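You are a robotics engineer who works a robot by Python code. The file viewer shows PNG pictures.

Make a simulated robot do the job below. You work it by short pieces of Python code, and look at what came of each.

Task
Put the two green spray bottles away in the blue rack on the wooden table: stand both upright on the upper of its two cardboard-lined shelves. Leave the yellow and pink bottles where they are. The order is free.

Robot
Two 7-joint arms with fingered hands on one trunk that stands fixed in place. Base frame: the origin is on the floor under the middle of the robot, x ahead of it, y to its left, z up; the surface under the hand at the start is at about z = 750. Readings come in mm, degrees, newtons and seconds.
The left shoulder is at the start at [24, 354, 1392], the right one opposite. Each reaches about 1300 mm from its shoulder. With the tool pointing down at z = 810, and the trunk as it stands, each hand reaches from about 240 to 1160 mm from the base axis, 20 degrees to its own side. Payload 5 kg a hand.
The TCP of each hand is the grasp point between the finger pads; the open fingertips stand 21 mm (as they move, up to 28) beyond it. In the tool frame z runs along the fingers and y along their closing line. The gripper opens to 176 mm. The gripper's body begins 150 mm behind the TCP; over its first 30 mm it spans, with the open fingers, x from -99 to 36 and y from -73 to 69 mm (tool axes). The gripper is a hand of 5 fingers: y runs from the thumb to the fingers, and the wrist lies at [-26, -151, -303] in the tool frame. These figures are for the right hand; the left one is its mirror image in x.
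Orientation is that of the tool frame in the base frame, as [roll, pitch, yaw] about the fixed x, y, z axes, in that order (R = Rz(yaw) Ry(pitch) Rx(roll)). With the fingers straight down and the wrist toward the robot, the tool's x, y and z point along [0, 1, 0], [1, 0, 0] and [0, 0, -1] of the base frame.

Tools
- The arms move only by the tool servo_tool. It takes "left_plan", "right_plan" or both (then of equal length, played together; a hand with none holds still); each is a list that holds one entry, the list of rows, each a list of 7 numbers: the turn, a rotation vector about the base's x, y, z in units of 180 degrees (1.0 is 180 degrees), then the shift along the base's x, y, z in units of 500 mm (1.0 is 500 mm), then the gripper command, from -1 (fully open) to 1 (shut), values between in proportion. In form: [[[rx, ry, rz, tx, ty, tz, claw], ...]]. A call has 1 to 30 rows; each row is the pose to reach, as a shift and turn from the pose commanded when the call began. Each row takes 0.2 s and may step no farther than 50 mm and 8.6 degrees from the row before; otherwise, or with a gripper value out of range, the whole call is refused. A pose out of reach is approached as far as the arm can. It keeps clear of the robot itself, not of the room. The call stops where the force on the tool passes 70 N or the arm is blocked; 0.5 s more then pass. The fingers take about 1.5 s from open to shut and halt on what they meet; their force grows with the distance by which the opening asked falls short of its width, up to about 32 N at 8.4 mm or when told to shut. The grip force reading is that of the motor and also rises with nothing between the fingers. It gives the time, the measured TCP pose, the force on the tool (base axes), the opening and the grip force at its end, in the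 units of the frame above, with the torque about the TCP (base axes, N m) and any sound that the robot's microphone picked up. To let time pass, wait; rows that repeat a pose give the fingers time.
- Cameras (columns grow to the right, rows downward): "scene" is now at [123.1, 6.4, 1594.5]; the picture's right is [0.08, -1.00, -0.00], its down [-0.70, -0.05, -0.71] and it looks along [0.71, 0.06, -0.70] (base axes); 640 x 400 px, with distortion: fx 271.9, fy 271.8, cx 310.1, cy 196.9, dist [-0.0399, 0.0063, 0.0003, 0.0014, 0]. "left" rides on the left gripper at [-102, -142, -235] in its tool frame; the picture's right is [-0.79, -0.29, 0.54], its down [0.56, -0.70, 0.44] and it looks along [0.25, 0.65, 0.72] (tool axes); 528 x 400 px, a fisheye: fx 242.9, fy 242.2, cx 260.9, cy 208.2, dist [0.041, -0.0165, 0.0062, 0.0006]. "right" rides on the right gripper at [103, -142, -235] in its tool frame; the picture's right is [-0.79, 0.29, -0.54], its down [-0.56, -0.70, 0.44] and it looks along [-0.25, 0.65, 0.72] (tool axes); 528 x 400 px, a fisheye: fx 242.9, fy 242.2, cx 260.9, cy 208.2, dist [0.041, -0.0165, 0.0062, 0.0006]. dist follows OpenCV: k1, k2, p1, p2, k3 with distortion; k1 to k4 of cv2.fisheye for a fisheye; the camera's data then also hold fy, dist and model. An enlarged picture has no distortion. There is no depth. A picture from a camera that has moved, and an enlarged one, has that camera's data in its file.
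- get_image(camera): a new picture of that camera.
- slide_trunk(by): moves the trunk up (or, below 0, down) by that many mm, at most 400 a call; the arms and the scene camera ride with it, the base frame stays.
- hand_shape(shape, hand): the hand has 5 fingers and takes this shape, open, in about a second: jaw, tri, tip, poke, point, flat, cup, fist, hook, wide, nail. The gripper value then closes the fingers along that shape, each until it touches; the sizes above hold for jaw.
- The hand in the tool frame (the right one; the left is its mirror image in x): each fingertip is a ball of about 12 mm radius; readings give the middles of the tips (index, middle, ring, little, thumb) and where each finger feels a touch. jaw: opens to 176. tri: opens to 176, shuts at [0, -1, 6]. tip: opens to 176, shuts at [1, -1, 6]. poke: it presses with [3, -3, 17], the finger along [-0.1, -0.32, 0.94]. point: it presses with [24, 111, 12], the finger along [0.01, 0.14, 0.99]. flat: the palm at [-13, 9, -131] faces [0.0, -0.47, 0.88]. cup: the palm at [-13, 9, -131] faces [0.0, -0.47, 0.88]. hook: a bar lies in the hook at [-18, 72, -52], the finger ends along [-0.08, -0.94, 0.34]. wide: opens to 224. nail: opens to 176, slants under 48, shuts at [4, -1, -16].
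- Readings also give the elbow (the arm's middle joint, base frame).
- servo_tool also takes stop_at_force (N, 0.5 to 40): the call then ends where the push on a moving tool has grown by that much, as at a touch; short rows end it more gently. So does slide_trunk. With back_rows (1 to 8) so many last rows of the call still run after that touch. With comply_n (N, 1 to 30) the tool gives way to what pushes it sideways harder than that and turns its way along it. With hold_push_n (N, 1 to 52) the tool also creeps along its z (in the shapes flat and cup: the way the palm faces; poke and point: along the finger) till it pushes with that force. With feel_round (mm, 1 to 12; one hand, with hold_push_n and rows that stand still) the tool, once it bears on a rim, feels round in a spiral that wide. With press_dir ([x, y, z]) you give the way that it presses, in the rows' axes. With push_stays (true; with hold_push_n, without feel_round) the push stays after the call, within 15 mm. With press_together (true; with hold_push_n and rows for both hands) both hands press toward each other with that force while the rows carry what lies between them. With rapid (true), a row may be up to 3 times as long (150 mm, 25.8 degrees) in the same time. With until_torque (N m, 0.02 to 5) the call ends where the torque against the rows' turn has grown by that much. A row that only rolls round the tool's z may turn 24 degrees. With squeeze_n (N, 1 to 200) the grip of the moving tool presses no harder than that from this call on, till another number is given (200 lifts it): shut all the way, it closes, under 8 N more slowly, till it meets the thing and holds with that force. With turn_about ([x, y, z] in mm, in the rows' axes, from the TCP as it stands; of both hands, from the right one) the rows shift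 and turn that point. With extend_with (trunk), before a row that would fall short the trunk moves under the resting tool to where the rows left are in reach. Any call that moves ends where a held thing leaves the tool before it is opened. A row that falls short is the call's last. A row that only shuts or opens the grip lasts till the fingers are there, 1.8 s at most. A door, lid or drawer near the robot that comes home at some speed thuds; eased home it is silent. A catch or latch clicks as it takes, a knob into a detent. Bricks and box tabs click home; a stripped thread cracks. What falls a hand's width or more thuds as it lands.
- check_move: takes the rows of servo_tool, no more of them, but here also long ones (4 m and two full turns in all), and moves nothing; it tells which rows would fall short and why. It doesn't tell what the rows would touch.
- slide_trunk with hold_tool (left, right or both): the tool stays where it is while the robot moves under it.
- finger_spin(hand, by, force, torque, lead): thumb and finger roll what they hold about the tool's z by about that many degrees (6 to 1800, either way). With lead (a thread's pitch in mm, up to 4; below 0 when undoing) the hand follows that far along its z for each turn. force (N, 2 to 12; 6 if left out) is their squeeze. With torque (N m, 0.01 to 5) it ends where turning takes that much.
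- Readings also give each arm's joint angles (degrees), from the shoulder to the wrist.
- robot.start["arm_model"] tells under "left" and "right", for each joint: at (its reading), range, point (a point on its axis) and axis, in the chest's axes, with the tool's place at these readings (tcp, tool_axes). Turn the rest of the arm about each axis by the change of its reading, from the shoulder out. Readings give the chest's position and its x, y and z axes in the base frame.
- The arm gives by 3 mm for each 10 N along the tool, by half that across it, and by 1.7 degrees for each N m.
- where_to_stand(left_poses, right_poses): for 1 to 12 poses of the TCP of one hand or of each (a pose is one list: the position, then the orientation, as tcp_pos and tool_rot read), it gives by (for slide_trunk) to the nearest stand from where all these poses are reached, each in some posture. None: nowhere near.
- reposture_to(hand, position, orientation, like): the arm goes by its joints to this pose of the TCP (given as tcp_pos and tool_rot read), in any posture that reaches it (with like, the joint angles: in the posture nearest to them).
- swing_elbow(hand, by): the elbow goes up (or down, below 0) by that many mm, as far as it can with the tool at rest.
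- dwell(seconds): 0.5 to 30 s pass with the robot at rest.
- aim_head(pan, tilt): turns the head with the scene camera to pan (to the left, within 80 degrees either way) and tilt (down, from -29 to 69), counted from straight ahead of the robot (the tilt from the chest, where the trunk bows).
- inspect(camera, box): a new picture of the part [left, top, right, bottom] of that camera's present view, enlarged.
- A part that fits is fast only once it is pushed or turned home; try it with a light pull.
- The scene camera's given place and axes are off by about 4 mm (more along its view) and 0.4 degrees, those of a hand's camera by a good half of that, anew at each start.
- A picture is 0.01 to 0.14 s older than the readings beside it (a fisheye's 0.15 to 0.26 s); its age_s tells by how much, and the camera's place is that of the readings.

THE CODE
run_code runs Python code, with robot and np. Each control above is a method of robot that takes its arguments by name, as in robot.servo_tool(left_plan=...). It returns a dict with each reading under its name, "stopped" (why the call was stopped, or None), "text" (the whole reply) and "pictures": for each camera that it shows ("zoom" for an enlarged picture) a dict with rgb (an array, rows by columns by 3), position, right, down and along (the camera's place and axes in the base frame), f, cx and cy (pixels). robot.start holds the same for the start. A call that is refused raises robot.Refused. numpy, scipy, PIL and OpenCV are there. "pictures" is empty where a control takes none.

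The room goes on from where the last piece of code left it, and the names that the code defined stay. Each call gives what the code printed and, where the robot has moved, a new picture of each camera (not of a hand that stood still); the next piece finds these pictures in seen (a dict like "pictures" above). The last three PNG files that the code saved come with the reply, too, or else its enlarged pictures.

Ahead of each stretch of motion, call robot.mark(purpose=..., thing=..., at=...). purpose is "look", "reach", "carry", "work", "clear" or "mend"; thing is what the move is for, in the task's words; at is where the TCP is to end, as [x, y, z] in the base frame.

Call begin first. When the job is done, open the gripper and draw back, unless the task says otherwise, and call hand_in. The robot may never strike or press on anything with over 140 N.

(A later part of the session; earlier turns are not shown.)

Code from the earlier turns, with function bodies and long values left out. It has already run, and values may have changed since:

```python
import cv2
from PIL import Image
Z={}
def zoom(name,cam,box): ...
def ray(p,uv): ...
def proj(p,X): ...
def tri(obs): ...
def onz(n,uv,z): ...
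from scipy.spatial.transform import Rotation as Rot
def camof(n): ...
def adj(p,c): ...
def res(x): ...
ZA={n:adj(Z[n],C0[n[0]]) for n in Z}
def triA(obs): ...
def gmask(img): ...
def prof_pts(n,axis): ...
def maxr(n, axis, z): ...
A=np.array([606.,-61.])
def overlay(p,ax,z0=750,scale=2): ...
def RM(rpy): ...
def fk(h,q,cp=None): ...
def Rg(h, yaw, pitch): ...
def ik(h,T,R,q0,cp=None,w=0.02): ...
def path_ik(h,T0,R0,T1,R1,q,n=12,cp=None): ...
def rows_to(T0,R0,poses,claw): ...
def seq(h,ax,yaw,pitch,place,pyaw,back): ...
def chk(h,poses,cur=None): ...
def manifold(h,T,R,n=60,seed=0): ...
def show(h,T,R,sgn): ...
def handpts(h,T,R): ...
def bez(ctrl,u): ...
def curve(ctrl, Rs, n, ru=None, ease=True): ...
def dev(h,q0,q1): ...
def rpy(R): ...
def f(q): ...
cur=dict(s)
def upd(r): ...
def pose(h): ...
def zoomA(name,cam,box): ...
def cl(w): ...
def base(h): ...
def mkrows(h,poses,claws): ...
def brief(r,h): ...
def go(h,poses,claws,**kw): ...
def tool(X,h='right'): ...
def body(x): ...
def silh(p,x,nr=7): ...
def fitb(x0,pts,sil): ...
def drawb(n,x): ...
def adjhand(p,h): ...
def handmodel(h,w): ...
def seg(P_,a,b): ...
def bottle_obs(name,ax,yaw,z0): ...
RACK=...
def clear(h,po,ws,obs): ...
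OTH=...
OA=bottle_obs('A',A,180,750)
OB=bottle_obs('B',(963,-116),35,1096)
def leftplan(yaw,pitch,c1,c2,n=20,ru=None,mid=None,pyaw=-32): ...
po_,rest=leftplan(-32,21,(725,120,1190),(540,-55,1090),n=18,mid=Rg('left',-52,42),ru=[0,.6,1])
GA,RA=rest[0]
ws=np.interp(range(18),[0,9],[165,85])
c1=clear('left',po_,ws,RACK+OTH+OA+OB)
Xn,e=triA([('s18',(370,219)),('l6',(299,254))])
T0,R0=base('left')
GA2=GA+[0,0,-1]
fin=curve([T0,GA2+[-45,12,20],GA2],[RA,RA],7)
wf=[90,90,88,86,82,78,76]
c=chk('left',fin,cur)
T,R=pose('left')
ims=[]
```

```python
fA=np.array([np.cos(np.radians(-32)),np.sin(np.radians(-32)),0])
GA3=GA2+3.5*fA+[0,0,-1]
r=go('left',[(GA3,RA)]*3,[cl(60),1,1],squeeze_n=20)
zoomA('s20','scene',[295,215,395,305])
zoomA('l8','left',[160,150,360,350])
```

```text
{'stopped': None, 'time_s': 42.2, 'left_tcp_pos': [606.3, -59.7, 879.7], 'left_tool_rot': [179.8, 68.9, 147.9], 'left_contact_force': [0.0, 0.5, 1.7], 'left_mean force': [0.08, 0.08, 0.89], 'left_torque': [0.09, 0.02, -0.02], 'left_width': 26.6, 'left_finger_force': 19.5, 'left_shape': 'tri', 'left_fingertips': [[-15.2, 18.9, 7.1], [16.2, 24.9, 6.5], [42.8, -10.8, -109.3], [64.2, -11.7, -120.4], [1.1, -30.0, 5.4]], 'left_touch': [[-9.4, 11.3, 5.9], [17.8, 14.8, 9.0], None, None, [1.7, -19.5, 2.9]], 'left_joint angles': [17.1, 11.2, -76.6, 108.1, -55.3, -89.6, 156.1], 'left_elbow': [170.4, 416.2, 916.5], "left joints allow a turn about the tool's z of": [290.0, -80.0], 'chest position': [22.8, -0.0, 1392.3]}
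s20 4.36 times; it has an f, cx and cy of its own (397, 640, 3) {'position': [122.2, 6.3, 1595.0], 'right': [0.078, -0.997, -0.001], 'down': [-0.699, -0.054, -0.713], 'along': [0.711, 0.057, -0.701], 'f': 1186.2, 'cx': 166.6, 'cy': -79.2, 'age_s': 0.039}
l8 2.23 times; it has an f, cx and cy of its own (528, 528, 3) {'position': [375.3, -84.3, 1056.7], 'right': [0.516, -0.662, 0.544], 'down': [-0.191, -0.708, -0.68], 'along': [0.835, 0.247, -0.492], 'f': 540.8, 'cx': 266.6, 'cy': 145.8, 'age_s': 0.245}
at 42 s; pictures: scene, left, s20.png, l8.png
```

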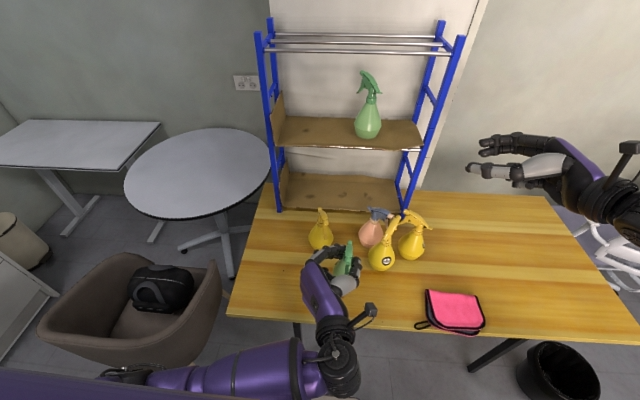

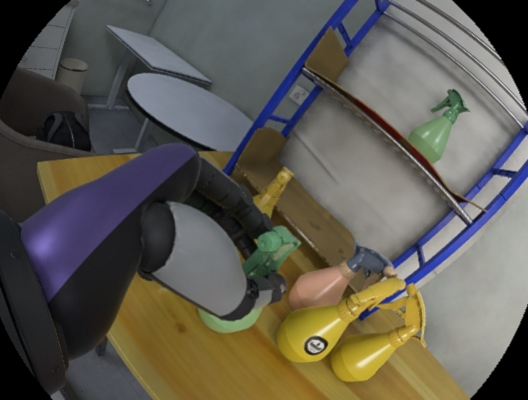

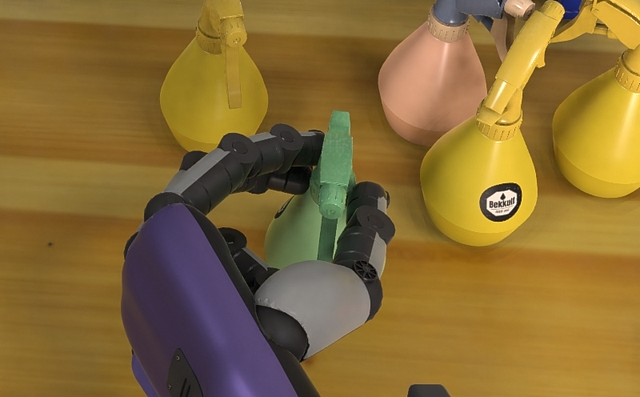

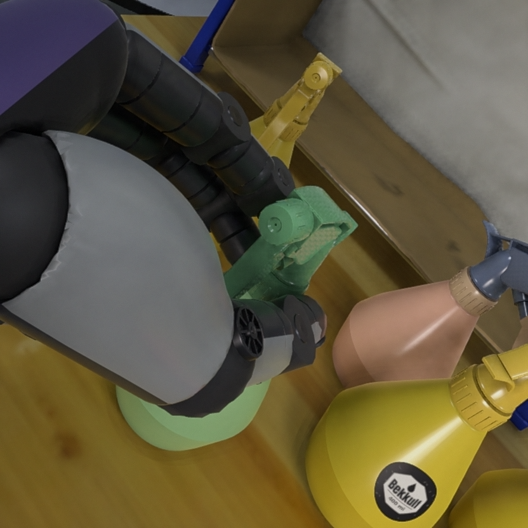

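```python
PA=np.array([972,25,1228.]);RPA=Rg('left',-29,21);PREA=np.array([800,55,1266.])
T0,R0=base('left')
po=[(T0+[-1,0,5],R0),(T0+[-2,0,17],R0)]+curve([T0+[-2,0,17],[598,-66,1130],[770,0,1160],PREA],[R0,R0,RPA],16)
print(np.round([p[0] for p in po]))
print(clear('left',po,30,RACK+OTH+OB))
# clearance of the carried body
Bc=np.array([p[0]-[0,0,90] for p in po]);print(sorted([(round(float((seg(Bc,a,b)-r_-47).min())),n) for n,a,b,r_ in RACK+OTH+OB])[:4])
ins=curve([PREA,[860,35,1270],[960,26,1262],PA+[0,0,20]],[RPA,RPA],8)
print(clear('left',ins,30,RACK+OB),clear('left',[(PA,RPA)],85,RACK+OB))
c=chk('left',po+[(PA+[0,0,25],RPA),(PA,RPA),(PA+[-180,15,10],RPA)],cur);print(c)
if c.startswith('every'):
    robot.mark(purpose='carry',thing='left green spray bottle',at=PA.tolist())
    r=go('left',po,1.0)
    zoomA('s21','scene',[255,60,365,180])
    zoomA('l9','left',[160,150,360,350])
```

```text
[[ 606.  -62.  882.]
 [ 605.  -62.  894.]
 [ 605.  -62.  907.]
 [ 606.  -62.  931.]
 [ 609.  -61.  962.]
 [ 614.  -59.  994.]
 [ 624.  -55. 1024.]
 [ 636.  -50. 1053.]
 [ 651.  -43. 1080.]
 [ 669.  -35. 1105.]
 [ 689.  -26. 1129.]
 [ 709.  -15. 1150.]
 [ 731.   -3. 1171.]
 [ 751.   10. 1192.]
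 [ 771.   24. 1213.]
 [ 787.   38. 1236.]
 [ 796.   49. 1255.]
 [ 800.   55. 1266.]]
[((36, 3, 2), 'Y1 head'), ((38, 1, 3), 'Y1 trig'), ((72, 3, 12), 'Y2 head'), ((91, 1, 2), 'Y1 neck'), ((92, 1, 1), 'Y1 cone'), ((93, 1, 1), 'Y1 body'), ((95, 1, 12), 'Y2 cone')]
[(15, 'Y1 head'), (35, 'Y1 trig'), (36, 'shelf edge'), (52, 'Y2 body')]
[((31, 7, 6), 'top bar'), ((35, 8, 8), 'flap'), ((39, 8, 7), 'post FL'), ((74, 7, 4), 'mid bar'), ((74, 8, 12), 'B head'), ((75, 8, 12), 'B trig'), ((77, 8, 13), 'B neck')] [((28, 1, 8), 'flap'), ((39, 1, 7), 'post FL'), ((54, 1, 6), 'top bar'), ((60, 1, 12), 'B neck'), ((62, 1, 12), 'B cone'), ((65, 1, 12), 'B trig'), ((67, 1, 12), 'B head')]
every row is in reach
{'stopped': None, 'time_s': 46.5, 'left_tcp_pos': [799.2, 56.7, 1265.1], 'left_tool_rot': [179.4, 69.5, 150.5], 'left_contact_force': [-1.0, 1.2, -1.1], 'left_torque': [-0.01, -0.07, 0.06], 'left_width': 25.5, 'left_finger_force': 20.5, 'left_shape': 'tri', 'left_fingertips': [[-15.2, 18.9, 7.1], [14.8, 21.9, 5.7], [44.4, -8.3, -114.3], [65.4, -8.9, -124.4], [-0.1, -28.9, 5.9]], 'left_touch': [[-11.0, 10.7, 5.1], [17.1, 13.0, 9.4], None, None, [1.7, -17.6, 2.9]], 'left_joint angles': [41.9, 6.9, -47.4, 124.1, -27.1, -101.7, 121.3], 'left_elbow': [369.5, 388.2, 1030.1], "left joints allow a turn about the tool's z of": [360.0, -40.0], 'chest position': [23.1, 0.1, 1392.1]}
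s21 3.26 times; it has an f, cx and cy of its own (397, 640, 3) {'position': [122.7, 6.4, 1594.8], 'right': [0.078, -0.997, -0.001], 'down': [-0.699, -0.054, -0.713], 'along': [0.711, 0.057, -0.701], 'f': 885.8, 'cx': 320.8, 'cy': 451.8, 'age_s': 0.034}
l9 2.23 times; it has an f, cx and cy of its own (528, 528, 3) {'position': [568.8, 20.2, 1443.0], 'right': [0.546, -0.632, 0.55], 'down': [-0.146, -0.718, -0.68], 'along': [0.825, 0.291, -0.484], 'f': 540.8, 'cx': 266.6, 'cy': 145.8, 'age_s': 0.24}
at 46 s; pictures: scene, left, s21.png, l9.png
```

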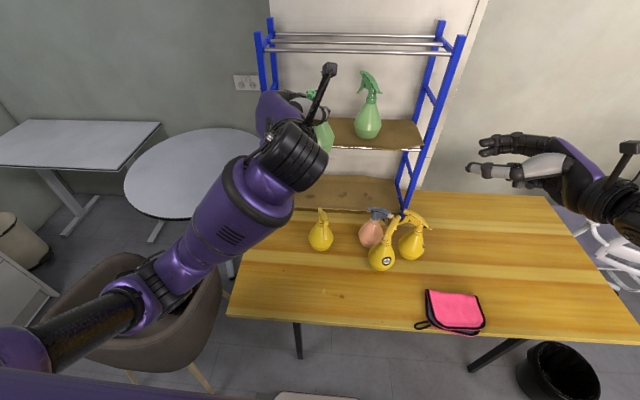

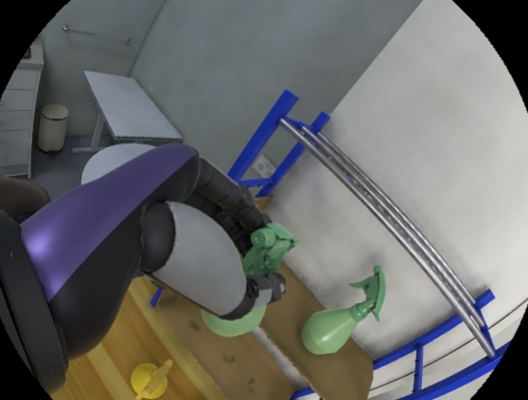

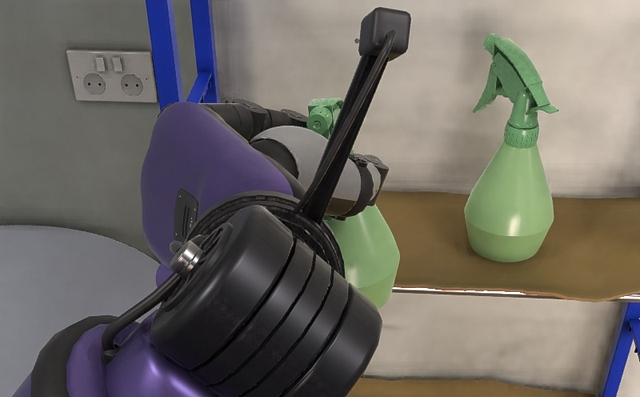

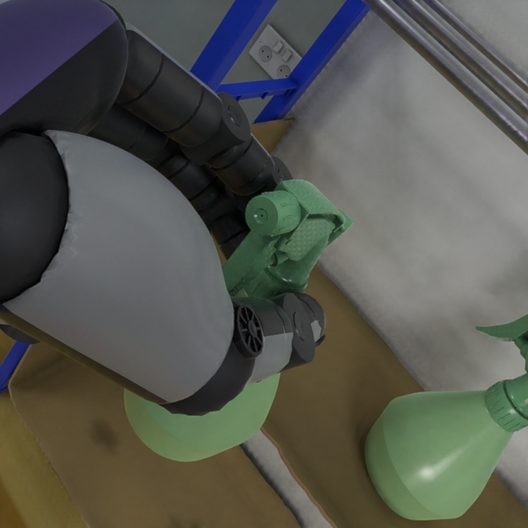

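```python
pr_=robot.get_image(camera='right')['pictures']['right']
T,R=pose('left');uv=proj(pr_,[T+[0,0,70],T-[0,0,130]]);print(uv)
c=uv.mean(0)
zoomA('r14','right',[int(max(0,c[0]-45)),int(c[1]-45),int(c[0]+45),int(c[1]+45)]);ZA['r14']=adjhand(Z['r14'],'right')
ZA['l9']=adjhand(Z['l9'],'left');ZA['l8']=adjhand(Z['l8'],'left')
```

```text
[[ 19.21937664 301.71995865]
 [ 97.28853658 352.1679908 ]]
r14 1.22 times; it has an f, cx and cy of its own (528, 528, 3) {'position': [520.1, -449.5, 1366.1], 'right': [-0.232, -0.82, -0.524], 'down': [-0.46, 0.567, -0.684], 'along': [0.857, 0.082, -0.508], 'f': 295.3, 'cx': 633.2, 'cy': -105.5, 'age_s': 0.206}
at 46 s; pictures: r14.png
```

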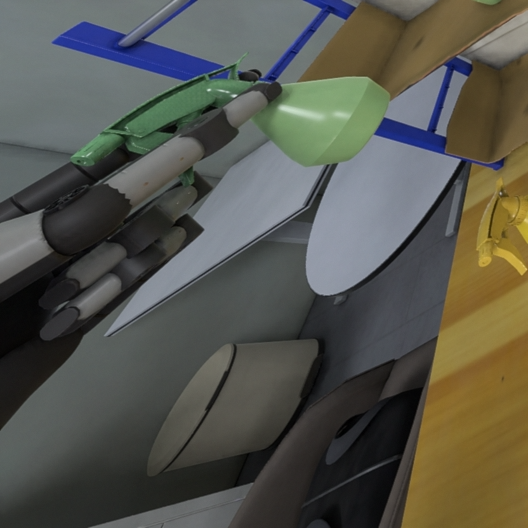

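```python
xa,e=fitb([798,50,1139,0,0,178],[('l9','nozzle',(260,214)),('r14','nozzle',(80,160)),('r14','tail',(245,55)),('r14','trig',(186,186))],
 {'l9':[(124,398),(135,433),(160,455),(187,461),(225,451),(257,433),(274,402),(280,375)],'r14':[(300,82),(335,78),(367,77),(389,96),(378,130),(351,159),(308,166),(280,148)],'s21':[(399,255),(392,290),(388,228)]})
print(np.round(xa,1),e);Ra_,ta=body(xa);print('axis',Ra_[:,2],'base-TCP',np.round(ta-T,1))
Image.fromarray(drawb('l9',xa)[300:1000,150:800]).save('o1.png');Image.fromarray(drawb('r14',xa)[50:450,100:850]).save('o2.png')
```

```text
[ 793.9   37.  1139.3   -6.5    0.1  178.1] [ 2.6 -1.5 -0.8  0.5  0.2 -0.1  2.2 -0.  -1.2 -0.9 -0.5 -0.9  0.6 -1.1 -2.1 -0.8 -0.  -1.1 -1.   1.7  0.8  0.2  1.1  0.1  3.1  1.5  3.6]
axis [0.00131552 0.11385044 0.99349703] base-TCP [  -5.3  -19.7 -125.8]
at 46 s; pictures: o1.png, o2.png
```

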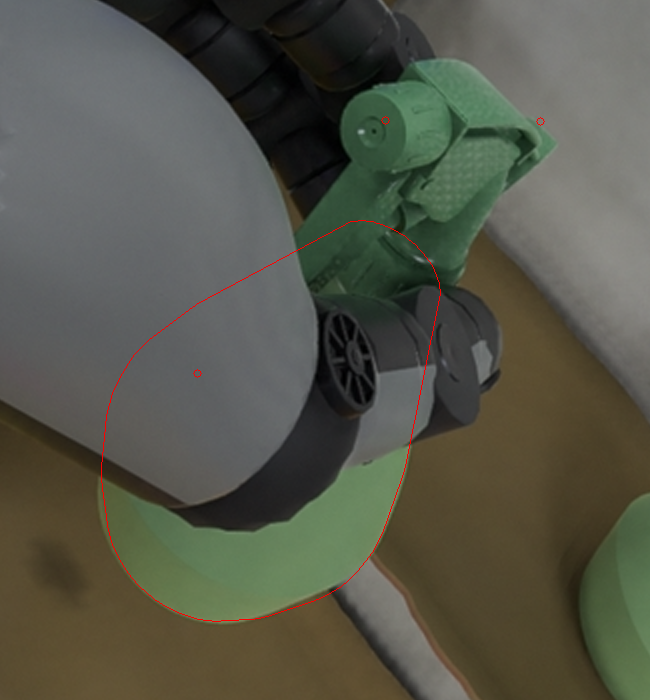

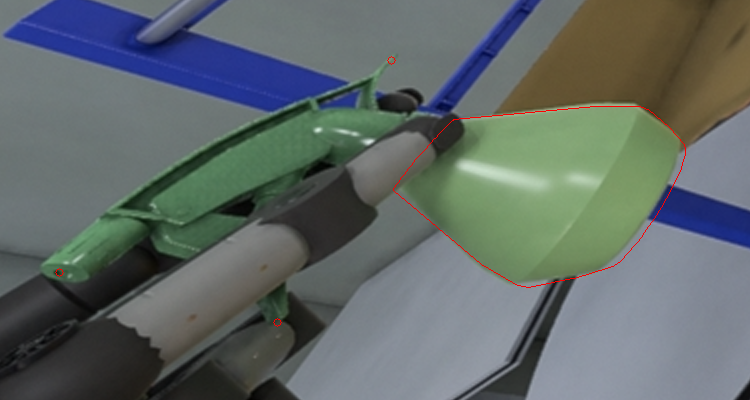

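```python
RPA2=Rot.from_euler('x',6.5,degrees=True).as_matrix()@RPA
T0,R0=base('left');OVA=np.array([972,25,1241.])
po=curve([T0,[850,38,1258],[955,26,1250],OVA],[R0,RPA2,RPA2],9,ru=[0,.7,1])
print(np.round([p[0] for p in po]))
cc=clear('left',po,30,RACK+OB);print(cc)
c=chk('left',po+[(OVA-[0,0,30],RPA2),(OVA+[-180,15,-5],RPA2)],cur);print(c)
if c.startswith('every') and cc[0][0][0]>18:
    r=go('left',po,1.0)
    if not r['stopped']:
        r=go('left',[(OVA-[0,0,3*i],RPA2) for i in range(1,11)],1.0,stop_at_force=3)
    zoomA('s22','scene',[275,60,395,165])
    zoomA('l10','left',[160,150,360,350])
```

```text
[[ 809.   52. 1265.]
 [ 827.   48. 1262.]
 [ 850.   42. 1259.]
 [ 874.   38. 1257.]
 [ 898.   34. 1254.]
 [ 921.   31. 1251.]
 [ 945.   28. 1248.]
 [ 963.   26. 1244.]
 [ 972.   25. 1241.]]
[((30, 8, 6), 'top bar'), ((38, 9, 8), 'flap'), ((42, 9, 8), 'post FL'), ((75, 9, 4), 'mid bar'), ((75, 9, 12), 'B trig'), ((75, 9, 13), 'B neck'), ((77, 9, 13), 'B head')]
every row is in reach
{'stopped': None, 'time_s': 48.9, 'left_tcp_pos': [971.4, 24.4, 1239.7], 'left_tool_rot': [166.1, 65.4, 138.4], 'left_contact_force': [0.4, 0.1, -0.3], 'left_torque': [0.0, 0.0, -0.03], 'left_width': 26.9, 'left_finger_force': 20.6, 'left_shape': 'tri', 'left_fingertips': [[-15.2, 18.9, 7.1], [16.0, 22.3, 5.6], [43.2, -7.8, -114.8], [65.4, -8.9, -124.4], [-0.1, -29.3, 3.8]], 'left_touch': [[-10.7, 11.8, 5.3], [18.0, 13.9, 8.7], None, None, [1.6, -18.4, 3.1]], 'left_joint angles': [50.6, 3.9, -46.7, 97.9, -23.8, -86.3, 123.0], 'left_elbow': [421.9, 363.9, 1089.1], "left joints allow a turn about the tool's z of": [360.0, -70.0], 'chest position': [22.9, -0.3, 1393.0]}
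{'stopped': "stopped in row 9 (left hand): the force on the tool changed by as much as was asked; the commanded pose now lies on the row's line, as far along as the tool got", 'time_s': 51.1, 'left_tcp_pos': [971.5, 26.3, 1222.8], 'left_tool_rot': [165.8, 65.4, 138.2], 'left_contact_force': [0.3, 0.7, 1.9], 'left_torque': [0.03, 0.04, 0.02], 'left_width': 26.9, 'left_finger_force': 20.1, 'left_shape': 'tri', 'left_fingertips': [[-15.2, 18.9, 7.1], [15.2, 22.9, 6.1], [43.2, -7.8, -114.8], [65.4, -8.9, -124.4], [-1.3, -28.6, 3.9]], 'left_touch': [[-11.1, 11.2, 6.1], [16.6, 12.6, 8.8], None, None, [0.4, -18.2, 3.3]], 'left_joint angles': [49.2, 4.1, -46.8, 97.7, -24.8, -85.1, 123.5], 'left_elbow': [412.6, 362.6, 1079.0], "left joints allow a turn about the tool's z of": [360.0, -70.0], 'chest position': [22.7, -0.3, 1393.0], 'stopped in row 9 (left hand)': "the force on the tool changed by as much as was asked; the commanded pose now lies on the row's line, as far along as the tool got"}
s22 3.71 times; it has an f, cx and cy of its own (397, 640, 3) {'position': [122.2, 6.3, 1595.5], 'right': [0.078, -0.997, -0.001], 'down': [-0.699, -0.054, -0.713], 'along': [0.711, 0.057, -0.701], 'f': 1009.2, 'cx': 226.5, 'cy': 515.1, 'age_s': 0.032}
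l10 2.23 times; it has an f, cx and cy of its own (528, 528, 3) {'position': [741.9, -31.0, 1395.6], 'right': [0.55, -0.688, 0.473], 'down': [-0.149, -0.638, -0.755], 'along': [0.822, 0.345, -0.454], 'f': 540.8, 'cx': 266.6, 'cy': 145.8, 'age_s': 0.238}
at 51 s; pictures: scene, left, s22.png, l10.png
```

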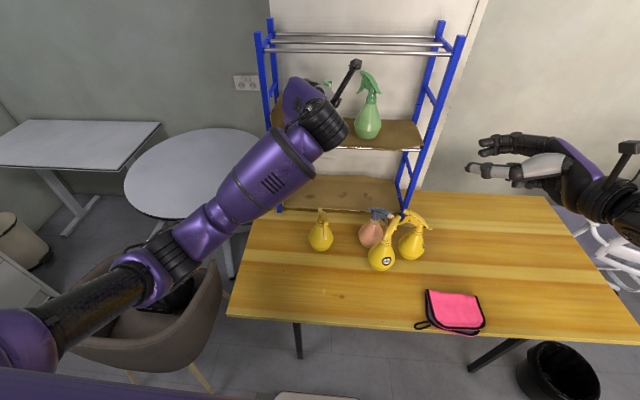

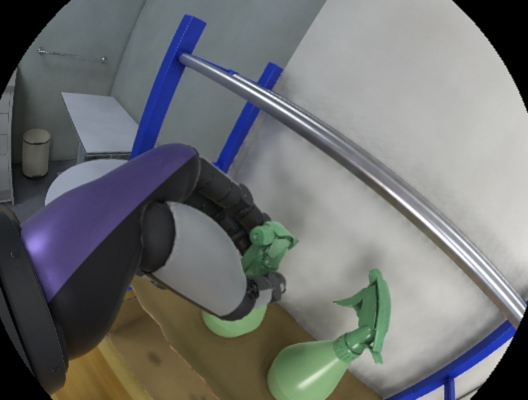

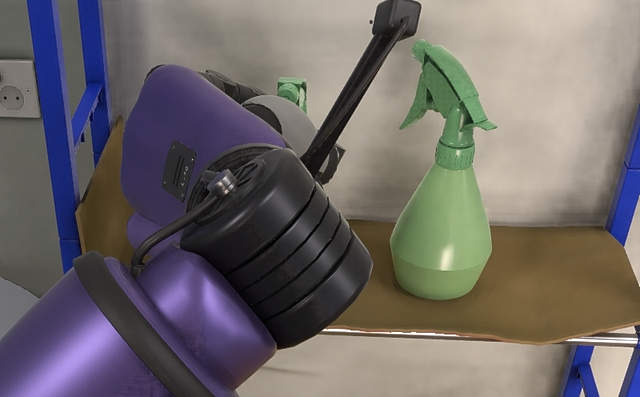

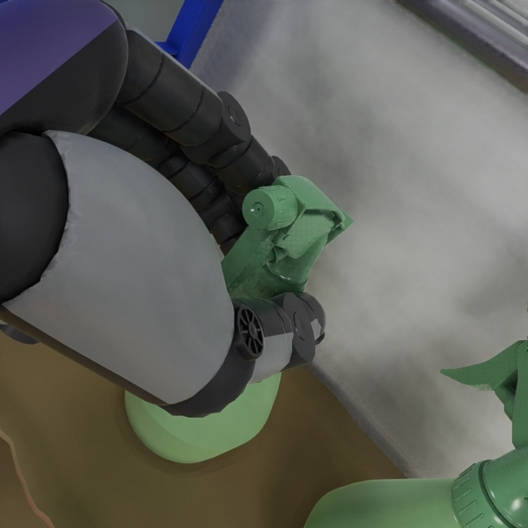

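```python
T0,R0=pose('left');PARKL=np.array([735,150,1230.])
OA2=bottle_obs('A',(968,21),176,1096)
po=curve([T0,[880,34,1226],[790,30,1235],PARKL],[R0,R0,Rg('left',-42,21)],11,ru=[0,.5,1])
print(np.round([p[0] for p in po]))
print(clear('left',[(T0,R0)]+po,92,RACK+OB+OA2))
print(chk('left',po,cur))
robot.mark(purpose='clear',thing='left green spray bottle',at=PARKL.tolist())
r=go('left',[(T0,R0)]*2,[cl(45),cl(92)])
zoomA('l11','left',[160,150,360,350])
```

```text
[[ 959.   27. 1223.]
 [ 936.   29. 1224.]
 [ 906.   32. 1226.]
 [ 875.   36. 1228.]
 [ 846.   44. 1229.]
 [ 817.   56. 1230.]
 [ 792.   73. 1231.]
 [ 770.   94. 1231.]
 [ 752.  119. 1231.]
 [ 740.  139. 1230.]
 [ 735.  150. 1230.]]
[((16, 1, 10), 'A trig'), ((19, 1, 12), 'A neck'), ((22, 1, 12), 'A cone'), ((26, 1, 14), 'A head'), ((29, 1, 8), 'flap'), ((35, 1, 12), 'A body'), ((42, 1, 8), 'post FL')]
every row is in reach
{'stopped': None, 'time_s': 53.1, 'left_tcp_pos': [971.7, 26.4, 1222.8], 'left_tool_rot': [166.1, 65.4, 138.4], 'left_contact_force': [0.4, -0.1, 0.4], 'left_mean force': [0.16, 0.22, 0.56], 'left_torque': [0.0, 0.0, -0.01], 'left_width': 90.8, 'left_finger_force': 0.0, 'left_shape': 'tri', 'left_fingertips': [[-15.5, 57.9, 7.1], [16.2, 58.3, 7.0], [44.5, -12.6, -96.5], [63.7, -14.0, -108.1], [-1.1, -60.2, 5.2]], 'left_joint angles': [49.3, 4.0, -46.8, 97.6, -24.8, -85.1, 123.5], 'left_elbow': [413.4, 363.9, 1079.6], "left joints allow a turn about the tool's z of": [360.0, -70.0], 'chest position': [23.1, -0.3, 1393.0]}
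l11 2.23 times; it has an f, cx and cy of its own (528, 528, 3) {'position': [742.5, -30.6, 1396.4], 'right': [0.55, -0.689, 0.471], 'down': [-0.151, -0.637, -0.756], 'along': [0.821, 0.345, -0.455], 'f': 540.8, 'cx': 266.6, 'cy': 145.8, 'age_s': 0.236}
at 53 s; pictures: scene, left, l11.png
```

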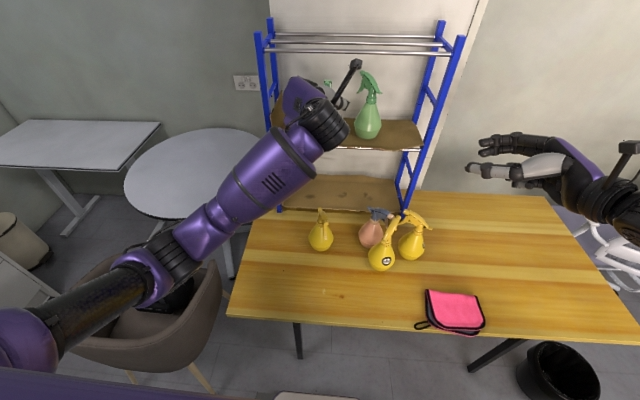

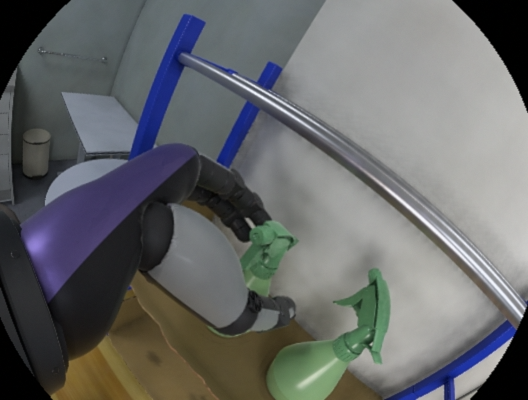

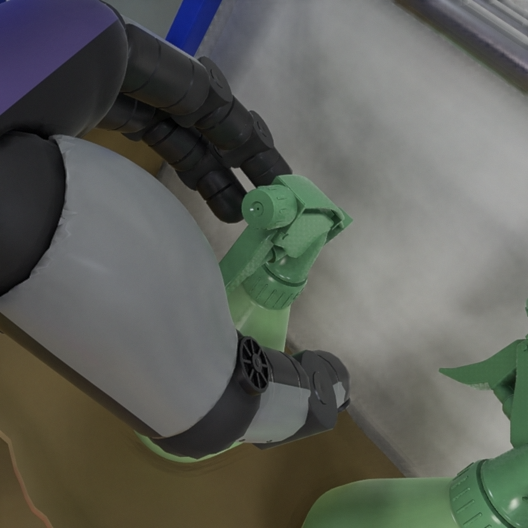

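```python
r=go('left',po,cl(92))
zoomA('s23','scene',[255,55,435,165])
zoomA('s24','scene',[295,190,475,300])
zoomA('l12','left',[270,130,430,330])
```

```text
{'stopped': None, 'time_s': 55.8, 'left_tcp_pos': [732.4, 150.8, 1230.0], 'left_tool_rot': [-179.8, 69.1, 137.7], 'left_contact_force': [-1.0, -0.6, -0.6], 'left_torque': [0.0, 0.01, -0.02], 'left_width': 90.9, 'left_finger_force': 0.0, 'left_shape': 'tri', 'left_fingertips': [[-15.5, 57.9, 7.1], [15.7, 58.1, 6.9], [44.5, -12.6, -96.5], [63.7, -14.0, -108.1], [-1.1, -60.2, 5.2]], 'left_joint angles': [30.1, 26.1, -36.3, 140.3, -7.1, -88.0, 118.8], 'left_elbow': [274.5, 554.7, 1009.8], "left joints allow a turn about the tool's z of": [350.0, -40.0], 'chest position': [22.8, -0.2, 1393.1]}
s23 3.50 times; it has an f, cx and cy of its own (397, 640, 3) {'position': [122.3, 6.4, 1595.5], 'right': [0.078, -0.997, -0.001], 'down': [-0.699, -0.054, -0.713], 'along': [0.711, 0.057, -0.701], 'f': 951.5, 'cx': 195.8, 'cy': 507.1, 'age_s': 0.023}
s24 3.50 times; it has an f, cx and cy of its own (397, 640, 3) {'position': [122.3, 6.4, 1595.5], 'right': [0.078, -0.997, -0.001], 'down': [-0.699, -0.054, -0.713], 'along': [0.711, 0.057, -0.701], 'f': 951.5, 'cx': 53.3, 'cy': 27.0, 'age_s': 0.023}
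l12 2.08 times; it has an f, cx and cy of its own (528, 528, 3) {'position': [501.1, 168.1, 1408.1], 'right': [0.386, -0.743, 0.547], 'down': [-0.319, -0.664, -0.676], 'along': [0.866, 0.087, -0.493], 'f': 504.3, 'cx': 26.5, 'cy': 198.7, 'age_s': 0.229}
at 56 s; pictures: scene, left, s23.png, s24.png, l12.png
```

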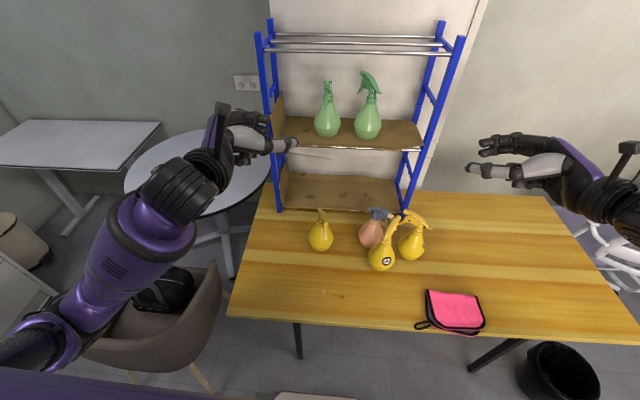

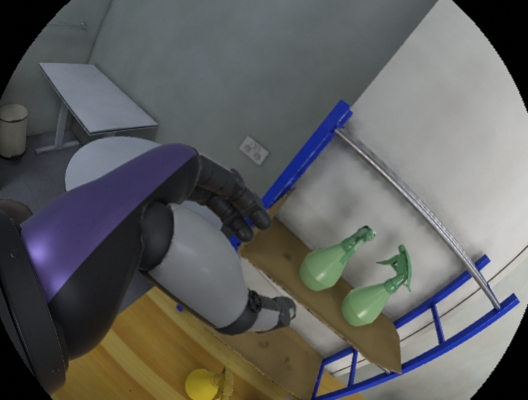

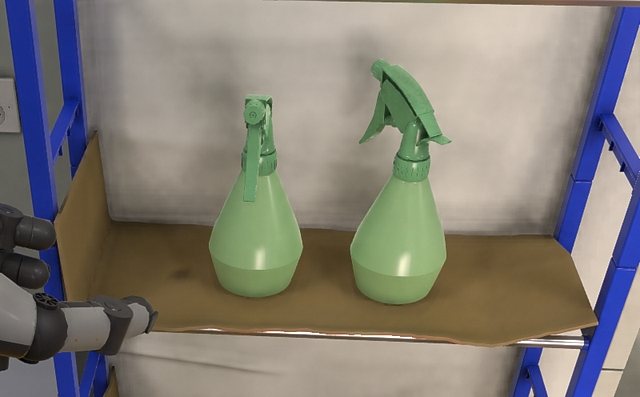

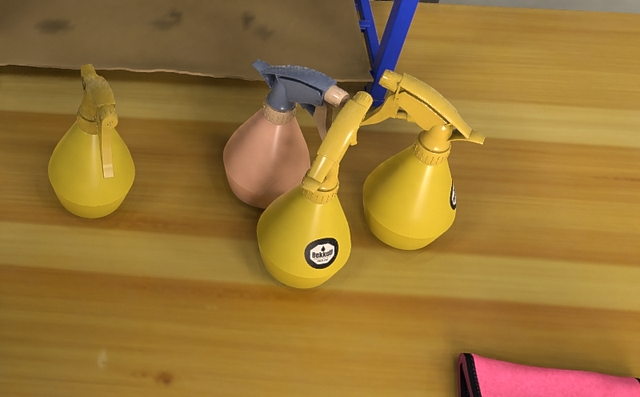

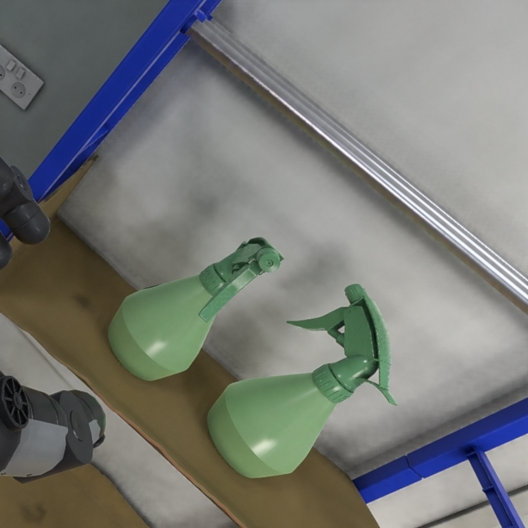

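Request:
hand_in()

```text
Handed in.
```

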